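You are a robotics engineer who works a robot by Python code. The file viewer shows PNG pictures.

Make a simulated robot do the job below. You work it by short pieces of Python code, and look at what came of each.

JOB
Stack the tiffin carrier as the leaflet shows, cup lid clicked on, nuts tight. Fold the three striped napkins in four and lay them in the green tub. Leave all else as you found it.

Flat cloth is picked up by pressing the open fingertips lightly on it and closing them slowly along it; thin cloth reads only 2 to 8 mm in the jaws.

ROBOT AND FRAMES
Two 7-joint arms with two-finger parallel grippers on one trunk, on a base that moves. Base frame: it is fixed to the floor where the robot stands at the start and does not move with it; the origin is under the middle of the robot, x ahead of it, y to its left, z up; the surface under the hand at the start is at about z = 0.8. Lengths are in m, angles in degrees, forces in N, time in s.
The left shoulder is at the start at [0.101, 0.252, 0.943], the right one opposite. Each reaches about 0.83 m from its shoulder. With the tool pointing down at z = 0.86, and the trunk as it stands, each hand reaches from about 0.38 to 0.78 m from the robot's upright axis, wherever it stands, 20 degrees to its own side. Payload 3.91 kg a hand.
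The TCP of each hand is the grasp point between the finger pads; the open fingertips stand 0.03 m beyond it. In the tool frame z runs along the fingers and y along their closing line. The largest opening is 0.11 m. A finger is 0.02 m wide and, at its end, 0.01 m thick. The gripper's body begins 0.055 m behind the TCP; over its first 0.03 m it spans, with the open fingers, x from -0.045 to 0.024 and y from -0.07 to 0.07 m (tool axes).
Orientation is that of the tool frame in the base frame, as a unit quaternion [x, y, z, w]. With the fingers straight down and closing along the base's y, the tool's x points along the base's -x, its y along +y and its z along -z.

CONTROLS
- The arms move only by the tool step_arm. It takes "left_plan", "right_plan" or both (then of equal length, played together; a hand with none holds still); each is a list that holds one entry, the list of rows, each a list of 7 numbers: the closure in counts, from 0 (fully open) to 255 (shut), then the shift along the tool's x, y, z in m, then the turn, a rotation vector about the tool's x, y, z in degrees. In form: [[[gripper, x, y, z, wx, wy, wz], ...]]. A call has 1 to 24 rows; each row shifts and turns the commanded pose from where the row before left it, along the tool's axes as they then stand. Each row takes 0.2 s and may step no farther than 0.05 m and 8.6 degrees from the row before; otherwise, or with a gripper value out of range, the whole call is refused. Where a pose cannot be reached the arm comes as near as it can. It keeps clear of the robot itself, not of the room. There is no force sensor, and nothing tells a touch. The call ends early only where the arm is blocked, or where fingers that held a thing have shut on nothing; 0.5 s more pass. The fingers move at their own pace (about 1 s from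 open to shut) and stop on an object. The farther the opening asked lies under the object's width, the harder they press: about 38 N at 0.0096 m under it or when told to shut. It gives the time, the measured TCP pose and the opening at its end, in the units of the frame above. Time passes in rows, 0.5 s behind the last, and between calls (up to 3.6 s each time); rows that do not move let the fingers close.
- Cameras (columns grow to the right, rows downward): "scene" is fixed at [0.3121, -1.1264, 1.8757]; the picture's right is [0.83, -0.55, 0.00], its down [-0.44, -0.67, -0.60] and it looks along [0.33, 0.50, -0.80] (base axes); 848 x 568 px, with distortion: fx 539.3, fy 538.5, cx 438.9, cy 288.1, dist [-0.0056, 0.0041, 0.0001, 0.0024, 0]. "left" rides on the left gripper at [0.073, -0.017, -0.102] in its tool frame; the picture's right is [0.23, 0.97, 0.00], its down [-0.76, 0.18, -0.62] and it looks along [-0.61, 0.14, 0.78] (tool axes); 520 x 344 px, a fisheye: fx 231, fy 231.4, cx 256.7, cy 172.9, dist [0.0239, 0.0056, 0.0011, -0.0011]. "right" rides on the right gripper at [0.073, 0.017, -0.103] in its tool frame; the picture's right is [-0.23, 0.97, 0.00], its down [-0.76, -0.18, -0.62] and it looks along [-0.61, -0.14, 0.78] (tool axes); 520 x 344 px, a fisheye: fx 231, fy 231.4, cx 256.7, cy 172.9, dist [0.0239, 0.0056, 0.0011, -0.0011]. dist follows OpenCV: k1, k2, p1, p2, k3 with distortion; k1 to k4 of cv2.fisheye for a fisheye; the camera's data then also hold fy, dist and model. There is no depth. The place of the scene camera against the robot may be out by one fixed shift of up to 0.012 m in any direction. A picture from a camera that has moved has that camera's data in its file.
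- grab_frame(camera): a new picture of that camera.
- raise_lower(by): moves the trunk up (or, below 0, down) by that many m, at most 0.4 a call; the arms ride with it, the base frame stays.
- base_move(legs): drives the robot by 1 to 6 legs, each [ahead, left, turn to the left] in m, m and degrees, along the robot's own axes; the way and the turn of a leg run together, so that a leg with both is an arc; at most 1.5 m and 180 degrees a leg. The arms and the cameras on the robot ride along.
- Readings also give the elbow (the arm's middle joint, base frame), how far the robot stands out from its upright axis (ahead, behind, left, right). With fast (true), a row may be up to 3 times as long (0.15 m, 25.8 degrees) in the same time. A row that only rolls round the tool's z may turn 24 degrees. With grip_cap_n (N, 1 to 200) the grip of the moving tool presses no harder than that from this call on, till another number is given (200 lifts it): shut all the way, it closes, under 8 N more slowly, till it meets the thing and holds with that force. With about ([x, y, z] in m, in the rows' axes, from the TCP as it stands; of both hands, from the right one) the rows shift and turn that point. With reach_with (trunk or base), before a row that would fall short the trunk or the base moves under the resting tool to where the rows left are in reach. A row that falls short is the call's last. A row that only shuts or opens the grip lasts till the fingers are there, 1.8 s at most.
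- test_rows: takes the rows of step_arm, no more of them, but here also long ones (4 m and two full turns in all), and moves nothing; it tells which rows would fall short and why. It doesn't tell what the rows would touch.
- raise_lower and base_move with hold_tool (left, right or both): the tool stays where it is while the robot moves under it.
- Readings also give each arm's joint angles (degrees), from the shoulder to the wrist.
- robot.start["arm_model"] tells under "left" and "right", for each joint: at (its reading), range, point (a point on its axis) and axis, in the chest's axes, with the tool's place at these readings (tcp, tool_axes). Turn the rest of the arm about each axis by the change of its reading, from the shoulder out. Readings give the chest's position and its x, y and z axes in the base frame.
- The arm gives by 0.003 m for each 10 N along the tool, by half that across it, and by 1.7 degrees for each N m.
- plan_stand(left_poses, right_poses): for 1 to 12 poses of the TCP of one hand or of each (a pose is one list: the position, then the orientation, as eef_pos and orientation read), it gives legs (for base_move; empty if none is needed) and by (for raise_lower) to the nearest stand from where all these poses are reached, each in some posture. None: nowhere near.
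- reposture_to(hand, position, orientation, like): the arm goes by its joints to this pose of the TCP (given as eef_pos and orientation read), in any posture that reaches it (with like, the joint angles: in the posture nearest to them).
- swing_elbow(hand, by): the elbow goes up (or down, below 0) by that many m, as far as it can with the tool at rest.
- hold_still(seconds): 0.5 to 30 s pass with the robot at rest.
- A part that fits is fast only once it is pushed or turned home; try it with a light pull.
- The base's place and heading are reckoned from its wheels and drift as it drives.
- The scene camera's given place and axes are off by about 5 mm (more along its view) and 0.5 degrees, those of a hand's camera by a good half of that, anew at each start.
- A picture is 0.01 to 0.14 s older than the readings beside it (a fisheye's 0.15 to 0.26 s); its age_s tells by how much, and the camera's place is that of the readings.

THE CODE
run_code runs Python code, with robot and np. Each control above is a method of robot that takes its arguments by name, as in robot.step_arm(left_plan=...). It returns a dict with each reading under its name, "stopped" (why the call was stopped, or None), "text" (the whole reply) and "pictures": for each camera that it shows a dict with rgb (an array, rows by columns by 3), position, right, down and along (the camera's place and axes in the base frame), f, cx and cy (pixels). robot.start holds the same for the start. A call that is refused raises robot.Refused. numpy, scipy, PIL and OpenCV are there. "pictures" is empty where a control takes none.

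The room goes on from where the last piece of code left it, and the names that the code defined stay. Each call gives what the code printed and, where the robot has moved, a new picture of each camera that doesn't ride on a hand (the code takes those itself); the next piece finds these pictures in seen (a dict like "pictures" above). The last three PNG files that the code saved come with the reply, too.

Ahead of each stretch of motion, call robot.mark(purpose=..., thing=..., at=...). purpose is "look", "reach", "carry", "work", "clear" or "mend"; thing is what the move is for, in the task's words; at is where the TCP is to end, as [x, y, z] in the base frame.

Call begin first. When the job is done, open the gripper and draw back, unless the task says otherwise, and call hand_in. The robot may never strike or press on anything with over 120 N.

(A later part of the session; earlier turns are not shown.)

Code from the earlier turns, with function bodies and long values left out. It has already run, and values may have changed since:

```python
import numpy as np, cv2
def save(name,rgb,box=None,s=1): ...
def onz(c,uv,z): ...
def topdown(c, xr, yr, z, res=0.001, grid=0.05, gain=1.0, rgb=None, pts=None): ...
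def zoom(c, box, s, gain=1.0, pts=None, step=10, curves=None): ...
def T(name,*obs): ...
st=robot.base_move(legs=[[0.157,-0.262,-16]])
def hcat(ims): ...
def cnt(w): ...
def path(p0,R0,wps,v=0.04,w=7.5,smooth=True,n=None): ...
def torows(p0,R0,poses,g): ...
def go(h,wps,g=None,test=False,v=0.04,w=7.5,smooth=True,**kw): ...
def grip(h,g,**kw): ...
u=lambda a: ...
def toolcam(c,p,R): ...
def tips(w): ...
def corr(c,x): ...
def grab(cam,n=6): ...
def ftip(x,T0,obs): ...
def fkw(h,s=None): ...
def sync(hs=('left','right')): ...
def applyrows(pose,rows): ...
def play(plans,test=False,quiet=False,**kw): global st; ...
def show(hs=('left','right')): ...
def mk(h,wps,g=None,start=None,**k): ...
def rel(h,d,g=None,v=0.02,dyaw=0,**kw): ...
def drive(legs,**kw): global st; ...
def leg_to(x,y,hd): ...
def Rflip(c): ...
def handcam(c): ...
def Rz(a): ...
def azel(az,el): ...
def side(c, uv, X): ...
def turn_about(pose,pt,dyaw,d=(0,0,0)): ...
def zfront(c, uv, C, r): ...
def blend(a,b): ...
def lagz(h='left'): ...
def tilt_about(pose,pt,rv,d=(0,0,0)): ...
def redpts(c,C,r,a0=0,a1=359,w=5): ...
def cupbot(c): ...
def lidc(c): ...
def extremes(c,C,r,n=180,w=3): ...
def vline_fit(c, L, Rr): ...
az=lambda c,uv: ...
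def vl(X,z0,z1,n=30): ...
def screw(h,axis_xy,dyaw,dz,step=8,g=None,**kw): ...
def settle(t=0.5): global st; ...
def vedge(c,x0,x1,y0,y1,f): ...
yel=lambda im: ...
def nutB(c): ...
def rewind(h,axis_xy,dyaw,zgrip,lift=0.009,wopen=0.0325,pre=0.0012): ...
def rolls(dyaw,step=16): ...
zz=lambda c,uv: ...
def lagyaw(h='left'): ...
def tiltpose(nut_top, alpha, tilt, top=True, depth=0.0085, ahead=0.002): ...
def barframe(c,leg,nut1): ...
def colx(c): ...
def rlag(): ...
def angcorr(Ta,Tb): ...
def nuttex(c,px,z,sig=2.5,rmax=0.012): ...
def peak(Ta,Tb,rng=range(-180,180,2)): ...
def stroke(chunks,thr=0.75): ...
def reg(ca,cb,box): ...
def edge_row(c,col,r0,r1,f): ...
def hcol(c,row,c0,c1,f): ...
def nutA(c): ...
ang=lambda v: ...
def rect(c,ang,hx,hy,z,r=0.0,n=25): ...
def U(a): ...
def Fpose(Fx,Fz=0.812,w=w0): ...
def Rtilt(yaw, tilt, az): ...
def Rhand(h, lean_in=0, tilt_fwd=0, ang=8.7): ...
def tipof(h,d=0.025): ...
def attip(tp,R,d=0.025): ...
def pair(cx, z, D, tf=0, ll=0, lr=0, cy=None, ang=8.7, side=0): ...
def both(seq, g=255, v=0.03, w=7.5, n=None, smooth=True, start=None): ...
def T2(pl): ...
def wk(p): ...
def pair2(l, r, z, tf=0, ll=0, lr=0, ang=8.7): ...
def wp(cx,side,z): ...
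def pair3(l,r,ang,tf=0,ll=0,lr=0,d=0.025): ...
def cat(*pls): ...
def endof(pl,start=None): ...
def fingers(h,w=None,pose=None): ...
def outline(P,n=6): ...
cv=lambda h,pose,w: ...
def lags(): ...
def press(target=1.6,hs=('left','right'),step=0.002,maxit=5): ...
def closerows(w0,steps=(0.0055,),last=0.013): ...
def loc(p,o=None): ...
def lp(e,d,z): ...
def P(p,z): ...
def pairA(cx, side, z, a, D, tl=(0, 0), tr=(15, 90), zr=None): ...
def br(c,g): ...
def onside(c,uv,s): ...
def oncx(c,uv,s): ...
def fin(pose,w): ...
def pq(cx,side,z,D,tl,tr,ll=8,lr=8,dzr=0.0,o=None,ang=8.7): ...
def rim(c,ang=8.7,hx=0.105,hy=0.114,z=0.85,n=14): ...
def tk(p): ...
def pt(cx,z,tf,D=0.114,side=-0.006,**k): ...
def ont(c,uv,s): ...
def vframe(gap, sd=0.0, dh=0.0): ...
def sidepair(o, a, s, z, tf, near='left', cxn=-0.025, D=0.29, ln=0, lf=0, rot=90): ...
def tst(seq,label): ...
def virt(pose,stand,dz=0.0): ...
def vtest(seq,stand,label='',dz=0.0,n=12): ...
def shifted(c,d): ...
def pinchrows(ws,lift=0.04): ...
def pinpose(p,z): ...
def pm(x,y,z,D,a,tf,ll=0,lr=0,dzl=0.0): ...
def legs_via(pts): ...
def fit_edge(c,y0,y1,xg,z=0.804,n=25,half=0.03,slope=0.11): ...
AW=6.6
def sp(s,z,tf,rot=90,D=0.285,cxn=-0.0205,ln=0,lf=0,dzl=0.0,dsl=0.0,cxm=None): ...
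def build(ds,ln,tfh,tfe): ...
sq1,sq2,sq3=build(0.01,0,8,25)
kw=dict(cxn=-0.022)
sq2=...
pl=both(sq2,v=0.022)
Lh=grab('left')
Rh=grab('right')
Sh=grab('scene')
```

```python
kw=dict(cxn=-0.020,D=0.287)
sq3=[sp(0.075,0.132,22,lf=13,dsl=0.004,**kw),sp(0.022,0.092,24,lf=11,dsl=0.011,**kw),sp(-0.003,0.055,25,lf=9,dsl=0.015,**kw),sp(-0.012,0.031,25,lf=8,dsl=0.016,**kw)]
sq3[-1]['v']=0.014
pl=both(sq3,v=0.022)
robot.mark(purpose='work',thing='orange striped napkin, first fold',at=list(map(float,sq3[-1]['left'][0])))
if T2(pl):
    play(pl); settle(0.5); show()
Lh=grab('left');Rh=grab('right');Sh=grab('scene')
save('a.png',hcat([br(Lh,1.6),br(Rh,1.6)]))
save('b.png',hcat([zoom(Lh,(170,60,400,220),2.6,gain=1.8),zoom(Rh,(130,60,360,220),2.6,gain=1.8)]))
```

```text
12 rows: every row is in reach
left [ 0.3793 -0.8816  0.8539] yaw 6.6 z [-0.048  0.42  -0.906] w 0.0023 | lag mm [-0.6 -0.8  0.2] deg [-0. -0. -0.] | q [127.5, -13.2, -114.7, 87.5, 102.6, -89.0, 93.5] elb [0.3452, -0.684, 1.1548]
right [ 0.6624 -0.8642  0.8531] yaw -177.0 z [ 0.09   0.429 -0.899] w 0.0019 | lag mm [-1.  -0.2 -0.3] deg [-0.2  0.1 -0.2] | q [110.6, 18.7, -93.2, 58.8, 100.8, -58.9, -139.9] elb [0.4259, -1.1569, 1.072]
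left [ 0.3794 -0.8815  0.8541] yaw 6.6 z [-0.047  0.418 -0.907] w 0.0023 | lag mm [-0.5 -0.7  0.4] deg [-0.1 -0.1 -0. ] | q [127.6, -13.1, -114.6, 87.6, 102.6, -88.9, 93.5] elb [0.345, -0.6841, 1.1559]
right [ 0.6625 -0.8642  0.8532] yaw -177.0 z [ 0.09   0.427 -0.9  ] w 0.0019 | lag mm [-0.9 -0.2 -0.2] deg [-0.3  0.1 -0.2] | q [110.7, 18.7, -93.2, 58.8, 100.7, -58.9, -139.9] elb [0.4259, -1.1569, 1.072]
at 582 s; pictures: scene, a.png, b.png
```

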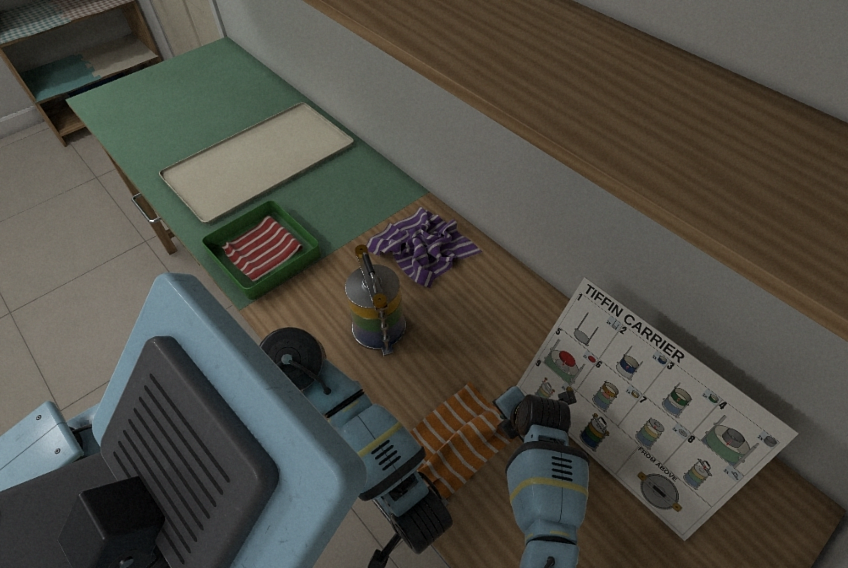

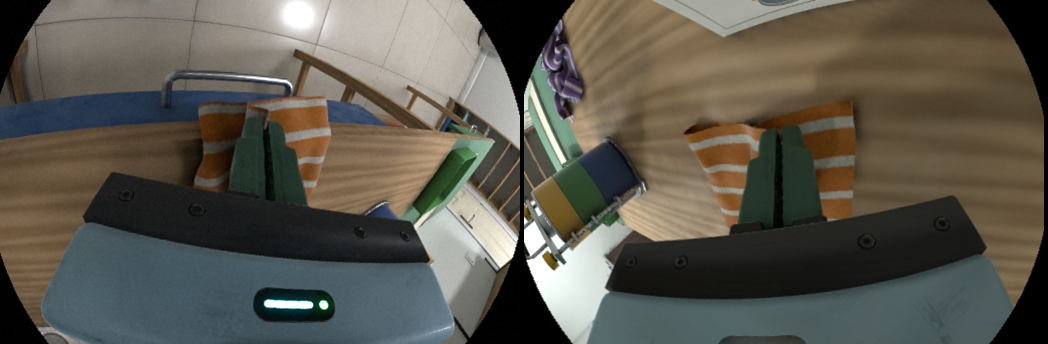

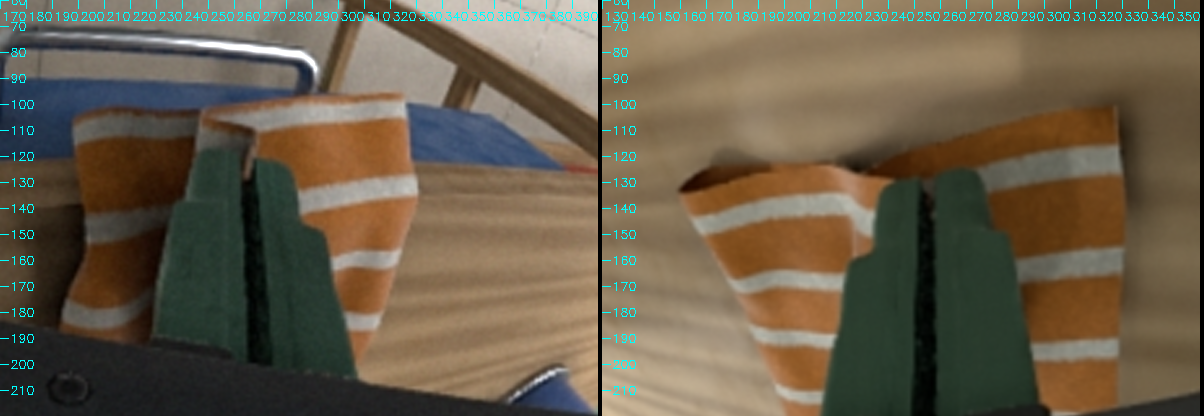

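```python
for nm,c,uv,zs in (('near hem',Lh,(194.5,105),(0.785,0.795)),('hem s2',Lh,(199,147),(0.805,)),('hem s3',Lh,(190,182),(0.805,0.815)),('crease s1',Lh,(322,101),(0.795,0.81)),('crease s2',Lh,(326,132),(0.81,0.82)),('crease s3',Lh,(319,160),(0.81,0.82)),('Z',Lh,(243,102),(0.805,0.815)),
                   ('far hem',Rh,(328,101),(0.802,0.81)),('far crease',Rh,(160,133),(0.81,0.82)),('cr s2',Rh,(180,168),(0.81,0.82)),('kink',Rh,(220,124),(0.805,0.815))):
    print(nm,[wk(onz(c,uv,z)).round(3).tolist() for z in zs])
save('a.png',zoom(Sh,(400,370,520,510),7,gain=1.7))
```

```text
near hem [[-0.02, -0.03, -0.015], [-0.025, -0.032, -0.005]]
hem s2 [[0.004, -0.028, 0.005]]
hem s3 [[0.037, -0.034, 0.005], [0.028, -0.036, 0.015]]
crease s1 [[-0.034, 0.08, -0.005], [-0.04, 0.065, 0.01]]
crease s2 [[-0.01, 0.084, 0.01], [-0.016, 0.073, 0.02]]
crease s3 [[0.023, 0.092, 0.01], [0.014, 0.08, 0.02]]
Z [[-0.032, -0.001, 0.005], [-0.037, -0.006, 0.015]]
far hem [[0.284, -0.051, 0.002], [0.286, -0.053, 0.01]]
far crease [[0.273, 0.105, 0.01], [0.277, 0.09, 0.02]]
cr s2 [[0.234, 0.096, 0.01], [0.241, 0.082, 0.02]]
kink [[0.274, 0.033, 0.005], [0.278, 0.024, 0.015]]
at 582 s; pictures: a.png
```

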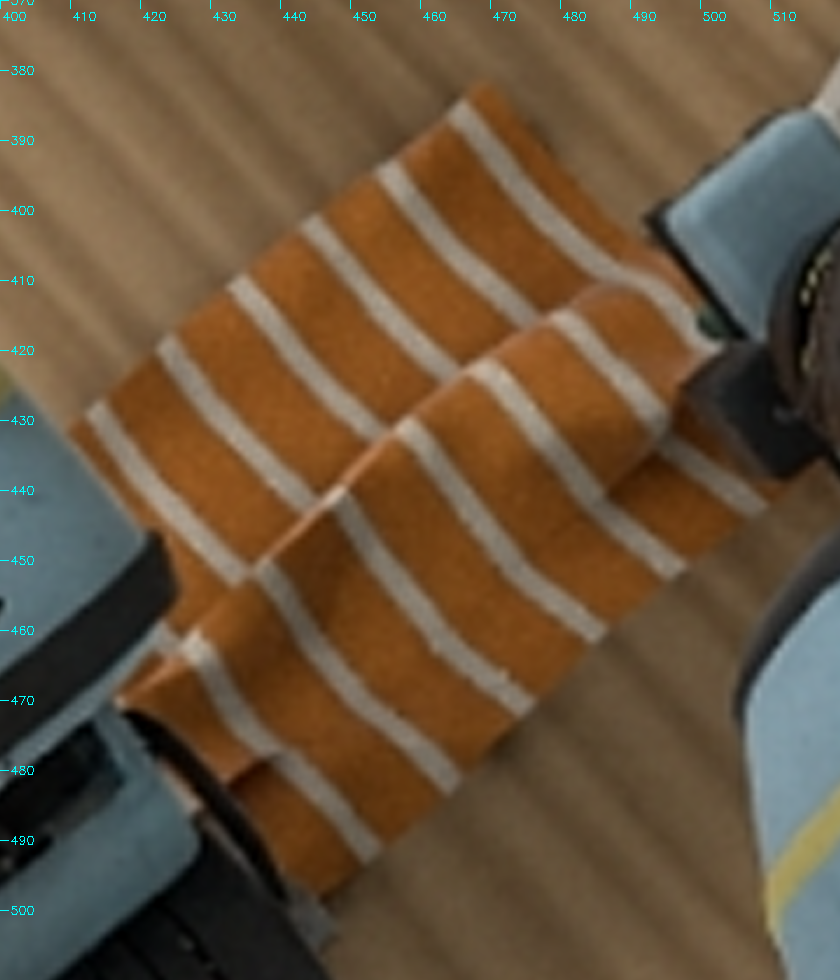

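```python
S3=shifted(Sh,(0,0,0))
cre=[(466,384.5),(454.5,393),(444,401),(433.5,409.5),(423,418.5),(413,427.5)]
hem=[(520,435),(509.5,443),(498,451.5),(486.5,461),(476,471.5),(465,482.5),(454,493)]
rid=[(490,410),(480,414),(468,422),(457,430.5),(448,440),(437,451),(427.5,461)]
edg=[(495,430),(486,441),(475,451),(463,463),(450,470),(440,477)]
for nm,L,z in (('crease',cre,0.812),('hem',hem,0.802),('ridge',rid,0.825),('edge',edg,0.805)):
    print(nm,[wk(onz(Sh,uv,z))[:2].round(3).tolist() for uv in L])
save('a.png',zoom(Lh,(180,80,340,200),6,gain=2.0))
```

```text
crease [[0.277, 0.132], [0.244, 0.133], [0.215, 0.134], [0.185, 0.133], [0.156, 0.132], [0.127, 0.13]]
hem [[0.289, -0.022], [0.26, -0.02], [0.23, -0.018], [0.199, -0.017], [0.168, -0.019], [0.137, -0.021], [0.108, -0.022]]
ridge [[0.271, 0.052], [0.249, 0.059], [0.218, 0.062], [0.189, 0.062], [0.162, 0.059], [0.13, 0.056], [0.103, 0.052]]
edge [[0.256, 0.018], [0.226, 0.013], [0.194, 0.012], [0.159, 0.009], [0.13, 0.016], [0.106, 0.018]]
at 582 s; pictures: a.png
```

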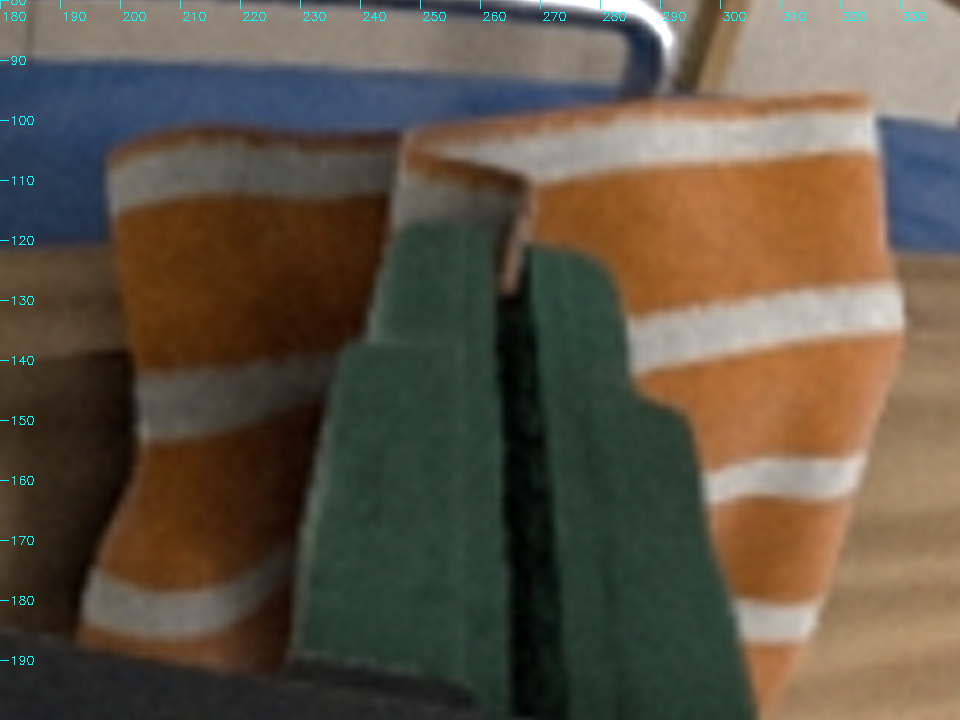

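```python
s0=sp(-0.012,0.032,25,lf=8,dsl=0.016,**kw); s0['v']=0.0005
p1=both([s0],g=cnt(0.02),smooth=False,n=3)
sq=[sp(-0.02,0.065,22,lf=8,dsl=0.016,**kw),sp(-0.015,0.11,15,lf=8,dsl=0.04,**kw),
    {'left':attip(wp(0.035,0.09,0.135),Rhand('left',6,20,AW+45)),'right':attip(wp(0.19,-0.05,0.135),Rhand('right',2,20,AW+45))},
    {'left':attip(wp(0.09,0.11,0.12),Rhand('left',8,30,AW)),'right':attip(wp(0.09,-0.05,0.12),Rhand('right',8,30,AW))}]
sq[0]['v']=0.015
p2=both(sq,g=cnt(0.02),v=0.035,start=endof(p1))
for h in p2:
    for r in p2[h][6:]: r[0]=cnt(0.06)
pl=cat(p1,p2); print(len(pl['left']))
robot.mark(purpose='clear',thing='orange striped napkin, folded in half',at=list(map(float,sq[-1]['left'][0])))
if T2(pl):
    play(pl); settle(0.5); show()
Lh=grab('left');Rh=grab('right');Sh=grab('scene')
save('a.png',hcat([br(Lh,1.6),br(Rh,1.6)]))
save('b.png',hcat([topdown(Lh,(0.32,0.74),(-0.98,-0.70),0.806,res=0.0007,gain=1.5,pts=[wp(0,s,0) for s in np.linspace(-0.1,0.2,7)]),topdown(Rh,(0.32,0.74),(-0.98,-0.70),0.806,res=0.0007,gain=1.5),topdown(Sh,(0.32,0.74),(-0.955,-0.675),0.804,res=0.0007,gain=1.5)]))
```

```text
22
22 rows: every row is in reach
left [ 0.4625 -0.7514  0.9421] yaw -87.4 z [ 0.51  -0.081 -0.856] w 0.0604 | lag mm [-0.6 -1.   0.7] deg [ 0.  -0.2  0. ] | q [139.4, 27.5, -114.8, 122.0, 65.0, -61.5, 9.0] elb [0.2849, -0.4591, 1.215]
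right [ 0.4817 -0.9174  0.9416] yaw 100.6 z [ 0.476  0.193 -0.858] w 0.06 | lag mm [-0.6 -1.2  0.2] deg [-0.1  0.  -0. ] | q [128.0, 36.4, -102.7, 126.1, 61.0, -73.9, 6.2] elb [0.402, -1.2579, 1.1581]
left [ 0.4628 -0.7513  0.9425] yaw -87.3 z [ 0.511 -0.08  -0.856] w 0.0604 | lag mm [-0.3 -0.9  1.1] deg [-0.  -0.2  0.2] | q [139.5, 27.5, -114.8, 122.0, 65.0, -61.5, 9.1] elb [0.2849, -0.4591, 1.215]
right [ 0.4817 -0.9173  0.9414] yaw 100.7 z [ 0.473  0.194 -0.859] w 0.06 | lag mm [-0.6 -1.1 -0. ] deg [-0.1  0.1  0.1] | q [128.0, 36.4, -102.7, 126.1, 61.1, -73.8, 6.0] elb [0.402, -1.2579, 1.1581]
at 587 s; pictures: scene, a.png, b.png
```

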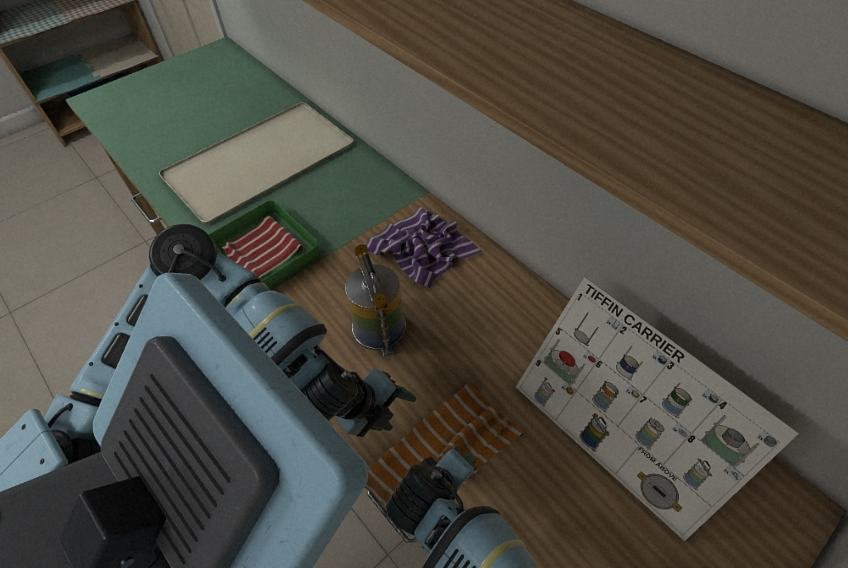

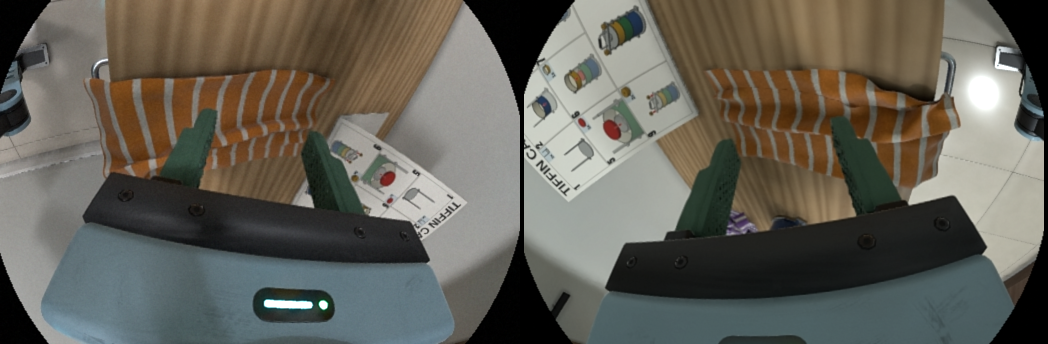

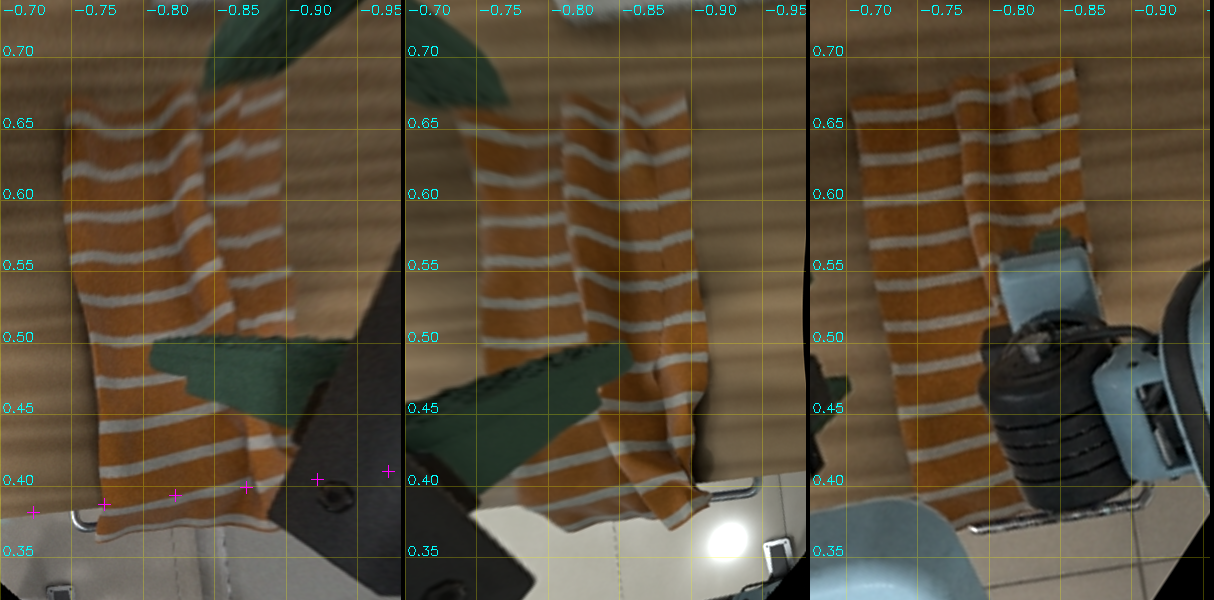

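```python
Lh1,Rh1=Lh,Rh
robot.mark(purpose='reach',thing='orange striped napkin, its overhanging short side',at=list(map(float,wp(-0.035,0.09,0.0))))
drive([[-0.10,0,0]]); settle(0.6); sync(); show(); print(st['robot x, y, heading'])
Lh=grab('left');Rh=grab('right');Sh=grab('scene')
save('a.png',hcat([zoom(Lh,(120,30,400,200),2.2,gain=1.8),zoom(Rh,(130,30,410,200),2.2,gain=1.8)]))
save('b.png',zoom(Sh,(350,370,530,550),5,gain=1.7))
```

```text
[-0.1045, -0.9045, 9.1] None
left [ 0.366  -0.7671  0.9423] yaw -87.3 z [ 0.511 -0.08  -0.856] w 0.0604 | lag mm [0. 0. 0.] deg [0. 0. 0.] | q [139.5, 27.4, -114.8, 122.0, 65.0, -61.5, 9.1] elb [0.1889, -0.475, 1.2149]
right [ 0.3849 -0.9328  0.9413] yaw 100.7 z [ 0.473  0.194 -0.859] w 0.06 | lag mm [0. 0. 0.] deg [0. 0. 0.] | q [128.0, 36.4, -102.7, 126.1, 61.1, -73.8, 6.0] elb [0.305, -1.274, 1.1579]
[-0.1049, -0.9046, 9.1]
at 589 s; pictures: scene, a.png, b.png
```

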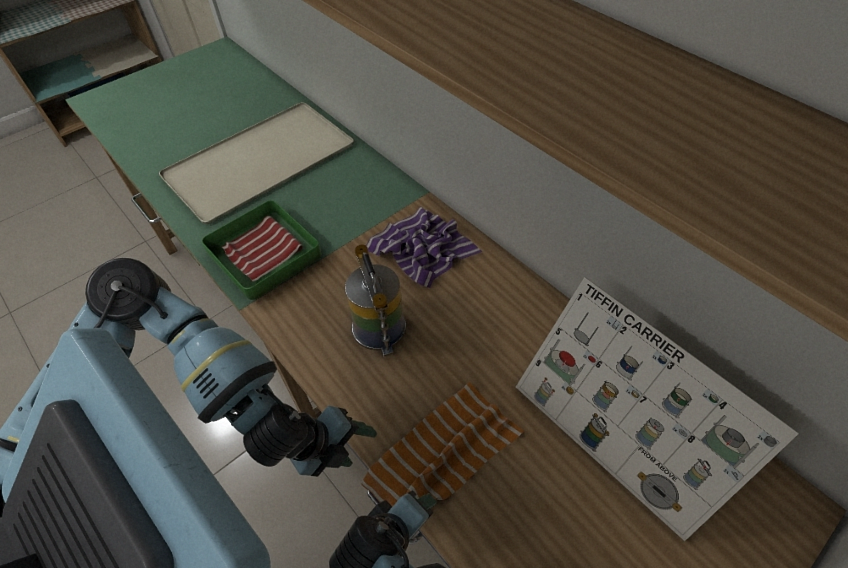

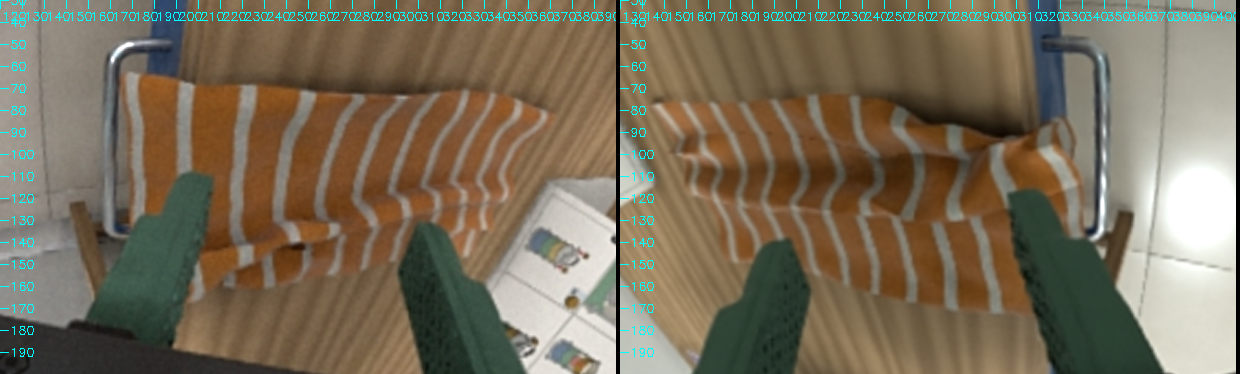

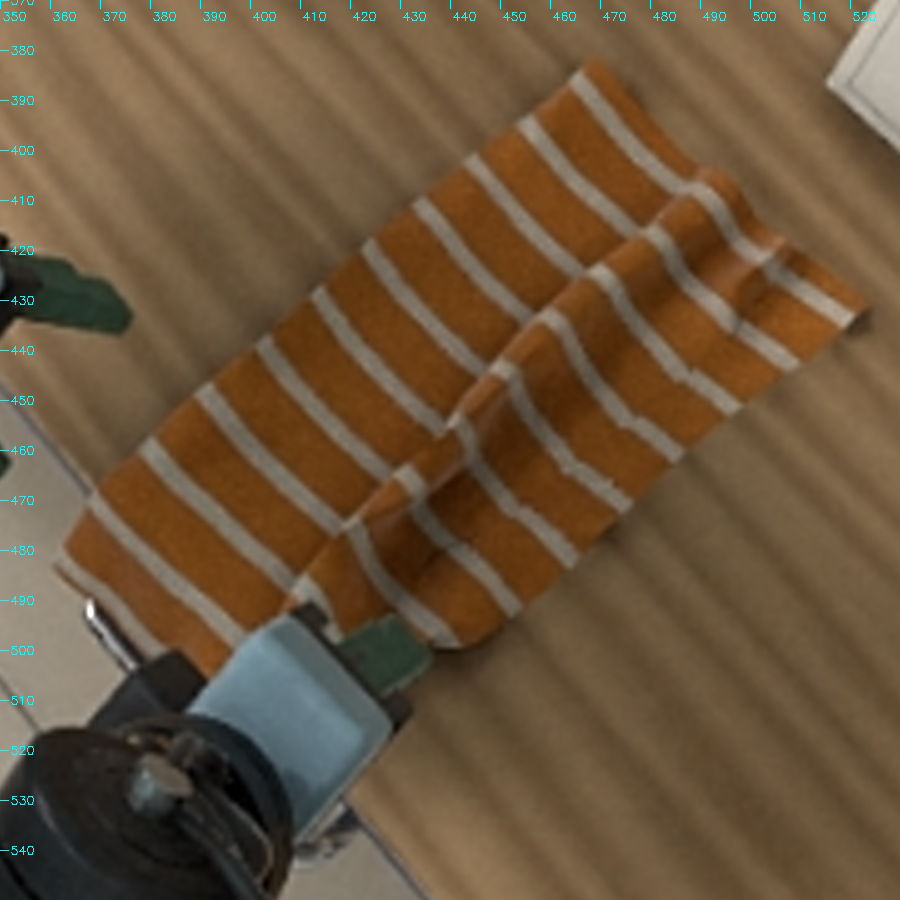

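```python
Lh2,Rh2=Lh,Rh
print(fit_edge(Lh,-0.74,-0.62,0.399),fit_edge(Rh,-1.08,-0.94,0.399))
def hp(cl,sl,zl,cr,sr,zr,tf,ll=8,lr=8): return {'left':attip(wp(cl,sl,zl),Rhand('left',ll,tf,AW)),'right':attip(wp(cr,sr,zr),Rhand('right',lr,tf,AW))}
sq=[hp(-0.06,0.108,0.06,-0.06,-0.035,0.06,60),hp(-0.07,0.103,0.0,-0.07,-0.025,0.0,86)]
pl=both(sq,g=cnt(0.075),v=0.03)
chk=[hp(-0.01,0.095,0.0,-0.01,-0.015,0.0,88)]
if T2(both(sq+chk,n=20,smooth=False)):
    play(pl); settle(0.5); show()
Lh=grab('left');Rh=grab('right');Sh=grab('scene')
edge=np.array([wp(0,s,0.004) for s in np.linspace(-0.1,0.25,36)])
save('a.png',hcat([zoom(Lh,(190,40,330,200),4.2,gain=1.8,curves=[edge]),zoom(Rh,(190,40,330,200),4.2,gain=1.8,curves=[edge])]))
save('b.png',zoom(Sh,(345,450,465,550),8,gain=1.7))
```

```text
(np.float64(0.3853295238095227), np.float64(6.438992960824286), np.int64(6), np.float64(0.0001847349022978199)) (np.float64(0.3859225396825396), np.float64(6.600584500374167), np.int64(9), np.float64(0.00013146843962443447))
20 rows: every row is in reach
left [ 0.2926 -0.7772  0.8016] yaw -91.4 z [ 0.997 -0.024 -0.072] w 0.0752 | lag mm [-0.1 -0.1 -0.1] deg [0.2 0.2 0. ] | q [98.2, 15.2, -136.8, 119.7, -31.9, -110.5, 33.3] elb [0.205, -0.5348, 0.983]
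right [ 0.309 -0.912  0.802] yaw 104.5 z [ 0.966  0.25  -0.069] w 0.0749 | lag mm [ 0.8 -0.8  0.3] deg [ 0.2  0.  -0.1] | q [92.6, 17.2, -130.7, 119.1, -34.3, -112.7, 28.0] elb [0.291, -1.1779, 0.958]
left [ 0.2927 -0.7772  0.8017] yaw -91.4 z [ 0.997 -0.024 -0.072] w 0.0752 | lag mm [ 0.  -0.1 -0. ] deg [0.2 0.2 0. ] | q [98.2, 15.2, -136.8, 119.7, -31.9, -110.5, 33.3] elb [0.205, -0.5348, 0.983]
right [ 0.3091 -0.912   0.802 ] yaw 104.5 z [ 0.966  0.25  -0.069] w 0.0749 | lag mm [ 0.9 -0.8  0.3] deg [ 0.2  0.  -0.1] | q [92.6, 17.2, -130.7, 119.1, -34.3, -112.6, 28.0] elb [0.291, -1.1779, 0.958]
at 593 s; pictures: scene, a.png, b.png
```

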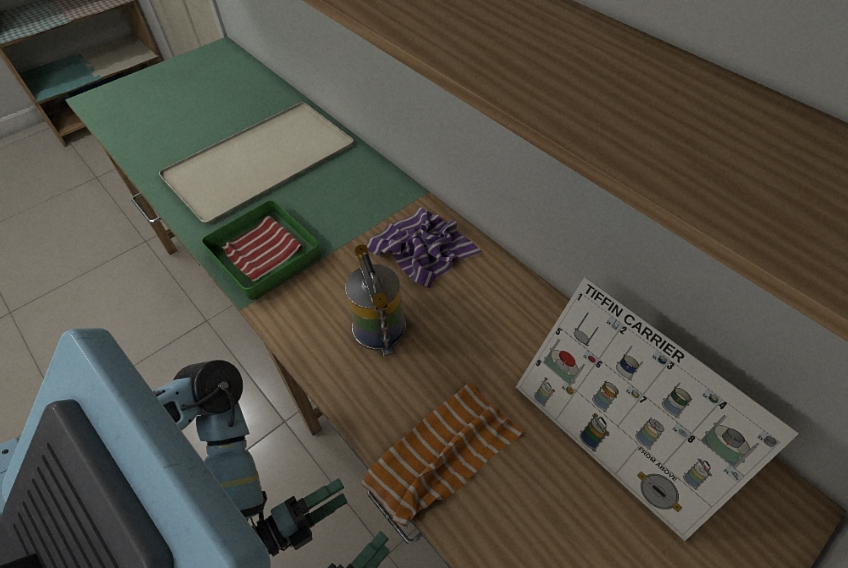

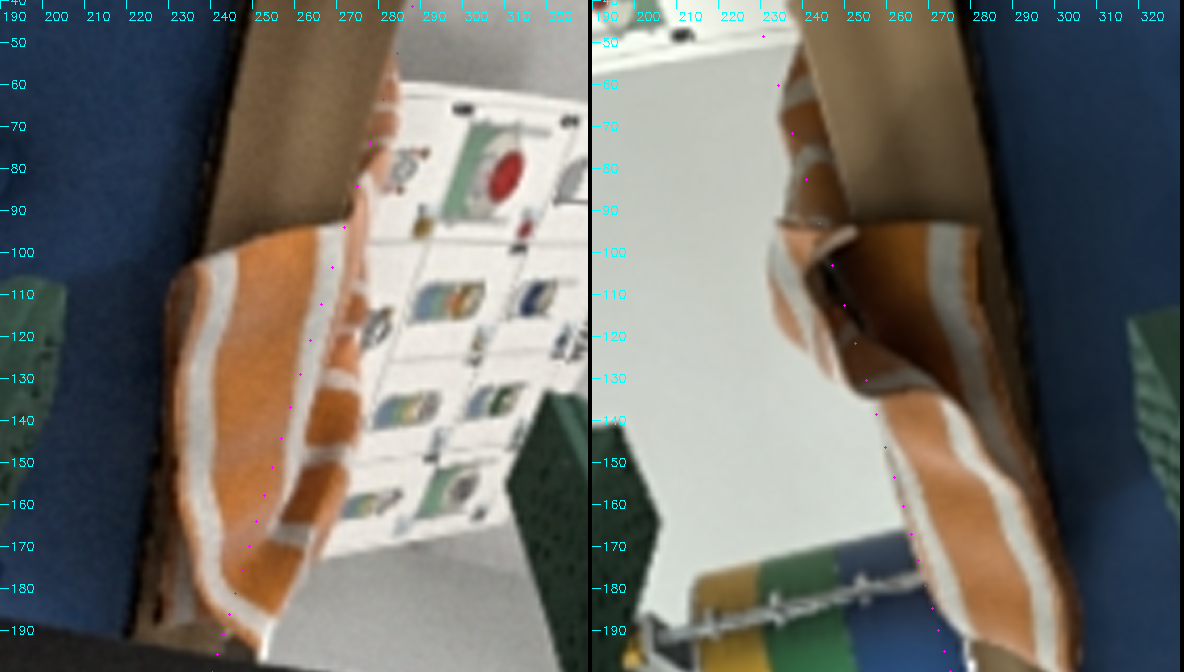

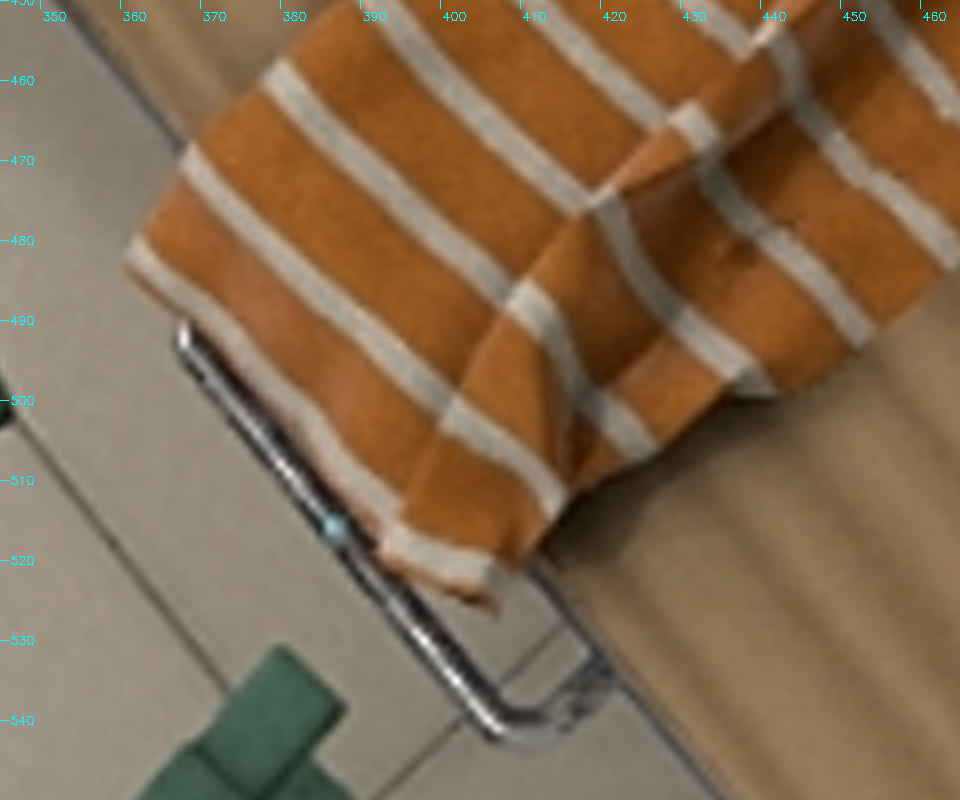

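```python
print('crease',wk(T('cr',(Lh,(234,102.5)),(Lh2,(176.5,63.5)))))
print('crease s2',wk(T('cr2',(Lh,(269,93.5)),(Lh2,(204,68)))))
for nm,c,uv in (('crease end',Lh,(232,106)),('crease s2',Lh,(269,93.5)),('bot corner',Rh,(282,94)),('bot s1',Rh,(273,93)),('top corner',Rh,(252,95)),('tent',Rh,(241,103)),('tent foot',Rh,(255,133))):
    print(nm,[wk(oncx(c,uv,x)).round(3).tolist() for x in (0,-0.01,-0.02,-0.03,-0.04)])
save('a.png',hcat([zoom(Rh2,(290,70,350,150),8,gain=1.9),zoom(Rh,(220,70,300,150),8,gain=1.9)]))
```

```text
cr [ 0.3581 -0.7791  0.7754] [array([0. , 2.7]), array([ 0.9, -1.8])]
crease [-0.0299  0.097  -0.0246]
cr2 [ 0.38   -0.7723  0.8014] [array([-0.1,  2.3]), array([ 0.9, -1.8])]
crease s2 [-0.0074  0.1012  0.0014]
crease end [[0.0, 0.078, -0.029], [-0.01, 0.084, -0.028], [-0.02, 0.09, -0.027], [-0.03, 0.096, -0.026], [-0.04, 0.102, -0.025]]
crease s2 [[0.0, 0.1, 0.001], [-0.01, 0.105, 0.001], [-0.02, 0.11, 0.0], [-0.03, 0.114, -0.001], [-0.04, 0.119, -0.001]]
bot corner [[0.0, -0.021, -0.027], [-0.01, -0.026, -0.026], [-0.02, -0.031, -0.025], [-0.03, -0.036, -0.024], [-0.04, -0.042, -0.023]]
bot s1 [[0.0, -0.024, -0.02], [-0.01, -0.029, -0.019], [-0.02, -0.034, -0.018], [-0.03, -0.039, -0.018], [-0.04, -0.044, -0.017]]
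top corner [[-0.0, -0.026, -0.002], [-0.01, -0.031, -0.002], [-0.02, -0.036, -0.003], [-0.03, -0.041, -0.003], [-0.04, -0.046, -0.004]]
tent [[-0.0, -0.022, 0.009], [-0.01, -0.027, 0.008], [-0.02, -0.032, 0.007], [-0.03, -0.037, 0.006], [-0.04, -0.042, 0.005]]
tent foot [[0.0, 0.013, 0.005], [-0.01, 0.006, 0.004], [-0.02, -0.001, 0.003], [-0.03, -0.009, 0.002], [-0.04, -0.016, 0.002]]
at 593 s; pictures: a.png
```

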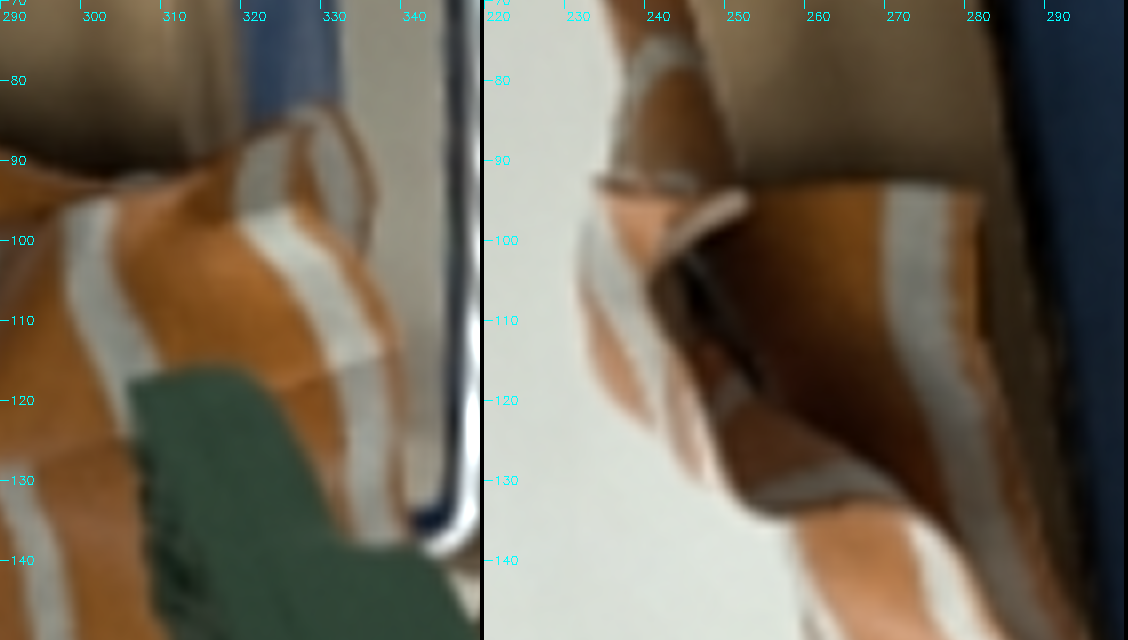

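```python
SL,SR=0.087,-0.019
sq=[hp(-0.04,SL+0.004,-0.003,-0.04,SR-0.003,-0.003,88),hp(-0.0095,SL,-0.003,-0.0095,SR,-0.003,88)]
robot.mark(purpose='reach',thing='orange striped napkin, its overhanging short side',at=list(map(float,sq[-1]['left'][0])))
p1=both(sq,g=cnt(0.072),v=0.018)
p2=both([hp(-0.0105,SL,0.003,-0.0105,SR,0.003,88)],smooth=False,n=4,start=endof(p1))
for h in p2:
    for r,w in zip(p2[h],(0.062,0.05,0.038,0.026)): r[0]=cnt(w)
pl=cat(p1,p2)
if T2(pl):
    play(pl); settle(0.5); show()
Lh=grab('left');Rh=grab('right');Sh=grab('scene')
save('a.png',hcat([zoom(Lh,(190,60,330,200),4.2,gain=1.8),zoom(Rh,(190,60,330,200),4.2,gain=1.8)]))
save('b.png',zoom(Sh,(335,450,455,550),8,gain=1.7))
```

```text
10 rows: every row is in reach
left [ 0.3539 -0.7857  0.8036] yaw -91.5 z [ 0.999 -0.026 -0.036] w 0.0255 | lag mm [ 0.3  0.5 -0.3] deg [-0.1  0.1 -0.1] | q [91.7, 21.0, -122.1, 110.9, -37.6, -95.2, 25.7] elb [0.1812, -0.51, 0.9579]
right [ 0.3684 -0.8994  0.804 ] yaw 104.7 z [ 0.967  0.253 -0.035] w 0.0262 | lag mm [ 1.8 -1.   0.1] deg [-0.2 -0.   0.1] | q [86.4, 23.9, -116.4, 111.8, -40.3, -96.9, 20.9] elb [0.273, -1.2141, 0.9369]
left [ 0.3539 -0.7856  0.8035] yaw -91.5 z [ 0.999 -0.026 -0.036] w 0.0255 | lag mm [ 0.3  0.6 -0.4] deg [-0.1  0.1 -0.1] | q [91.7, 21.0, -122.1, 110.9, -37.7, -95.2, 25.7] elb [0.1812, -0.51, 0.9579]
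right [ 0.3683 -0.8993  0.8039] yaw 104.7 z [ 0.967  0.253 -0.035] w 0.0262 | lag mm [ 1.7 -0.9  0. ] deg [-0.2 -0.   0.1] | q [86.4, 23.9, -116.4, 111.8, -40.4, -96.9, 20.9] elb [0.273, -1.2141, 0.9369]
at 596 s; pictures: scene, a.png, b.png
```

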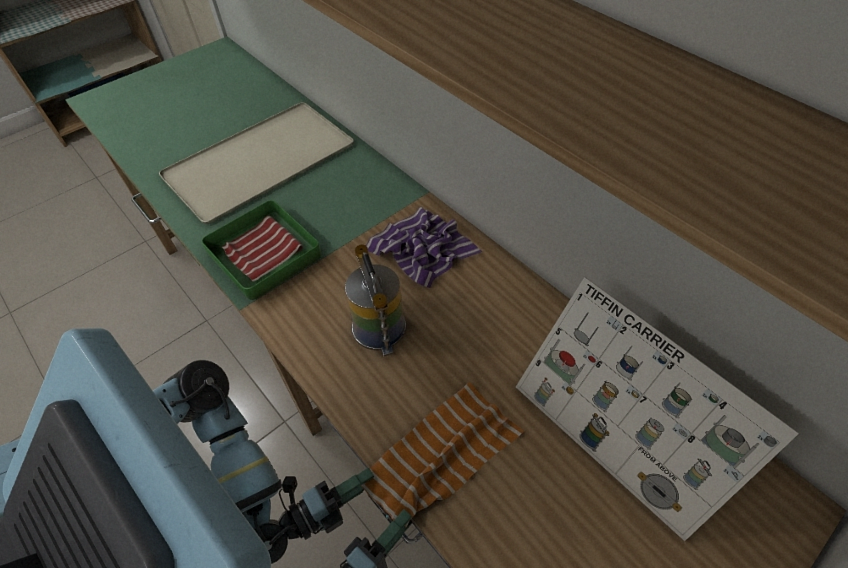

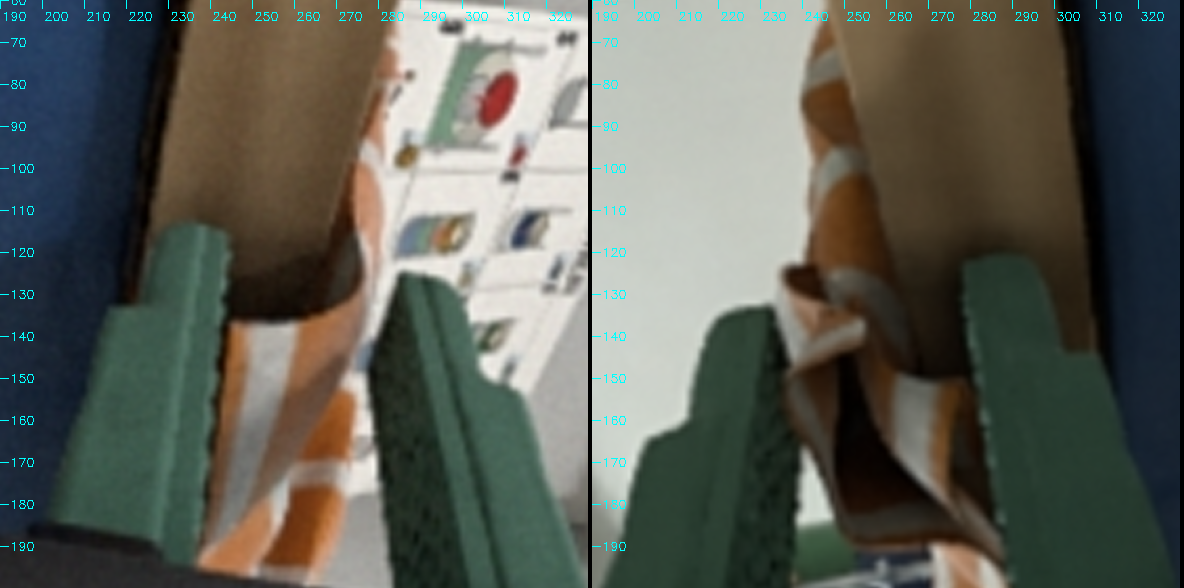

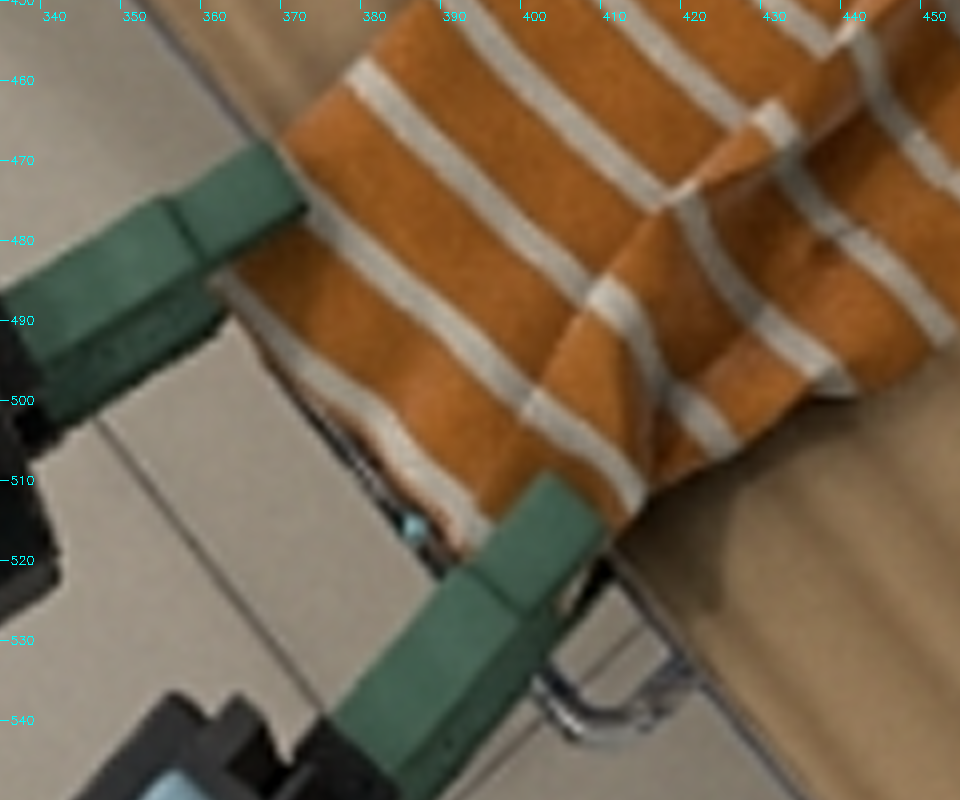

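```python
robot.mark(purpose='work',thing='orange striped napkin, pinch both ends of its short side',at=list(map(float,hp(-0.017,SL,0.007,-0.017,SR,0.007,88)['left'][0])))
p2=both([hp(-0.0175,SL,0.007,-0.0175,SR,0.007,88)],smooth=False,n=3)
for h in p2:
    for r,w in zip(p2[h],(0.018,0,0)): r[0]=cnt(w) if w else 255
play(p2); settle(0.5); show()
Lh=grab('left');Rh=grab('right');Sh=grab('scene')
save('a.png',hcat([zoom(Lh,(190,60,330,200),4.2,gain=1.8),zoom(Rh,(190,60,330,200),4.2,gain=1.8)]))
save('b.png',zoom(Sh,(335,450,455,550),8,gain=1.7))
```

```text
left [ 0.3466 -0.7867  0.8077] yaw -91.4 z [ 0.999 -0.025 -0.035] w 0.0023 | lag mm [-0.   0.3 -0.2] deg [-0.1  0.  -0. ] | q [90.1, 21.9, -120.6, 112.3, -39.1, -95.4, 23.6] elb [0.1739, -0.5059, 0.9529]
right [ 0.3606 -0.9002  0.8081] yaw 104.8 z [ 0.966  0.255 -0.035] w 0.0023 | lag mm [ 1.  -1.   0.2] deg [-0.1 -0.   0.2] | q [86.0, 24.0, -116.5, 113.3, -40.8, -98.0, 20.1] elb [0.272, -1.2149, 0.937]
left [ 0.3467 -0.7867  0.8076] yaw -91.4 z [ 0.999 -0.025 -0.035] w 0.0023 | lag mm [ 0.1  0.3 -0.3] deg [-0.1  0.  -0. ] | q [90.1, 21.9, -120.6, 112.3, -39.1, -95.4, 23.6] elb [0.1739, -0.5059, 0.9529]
right [ 0.3609 -0.9003  0.8082] yaw 104.6 z [ 0.967  0.252 -0.036] w 0.0023 | lag mm [ 1.3 -1.1  0.3] deg [-0.1  0.  -0. ] | q [86.1, 24.1, -116.5, 113.3, -40.7, -97.9, 20.1] elb [0.272, -1.2149, 0.937]
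at 597 s; pictures: scene, a.png, b.png
```

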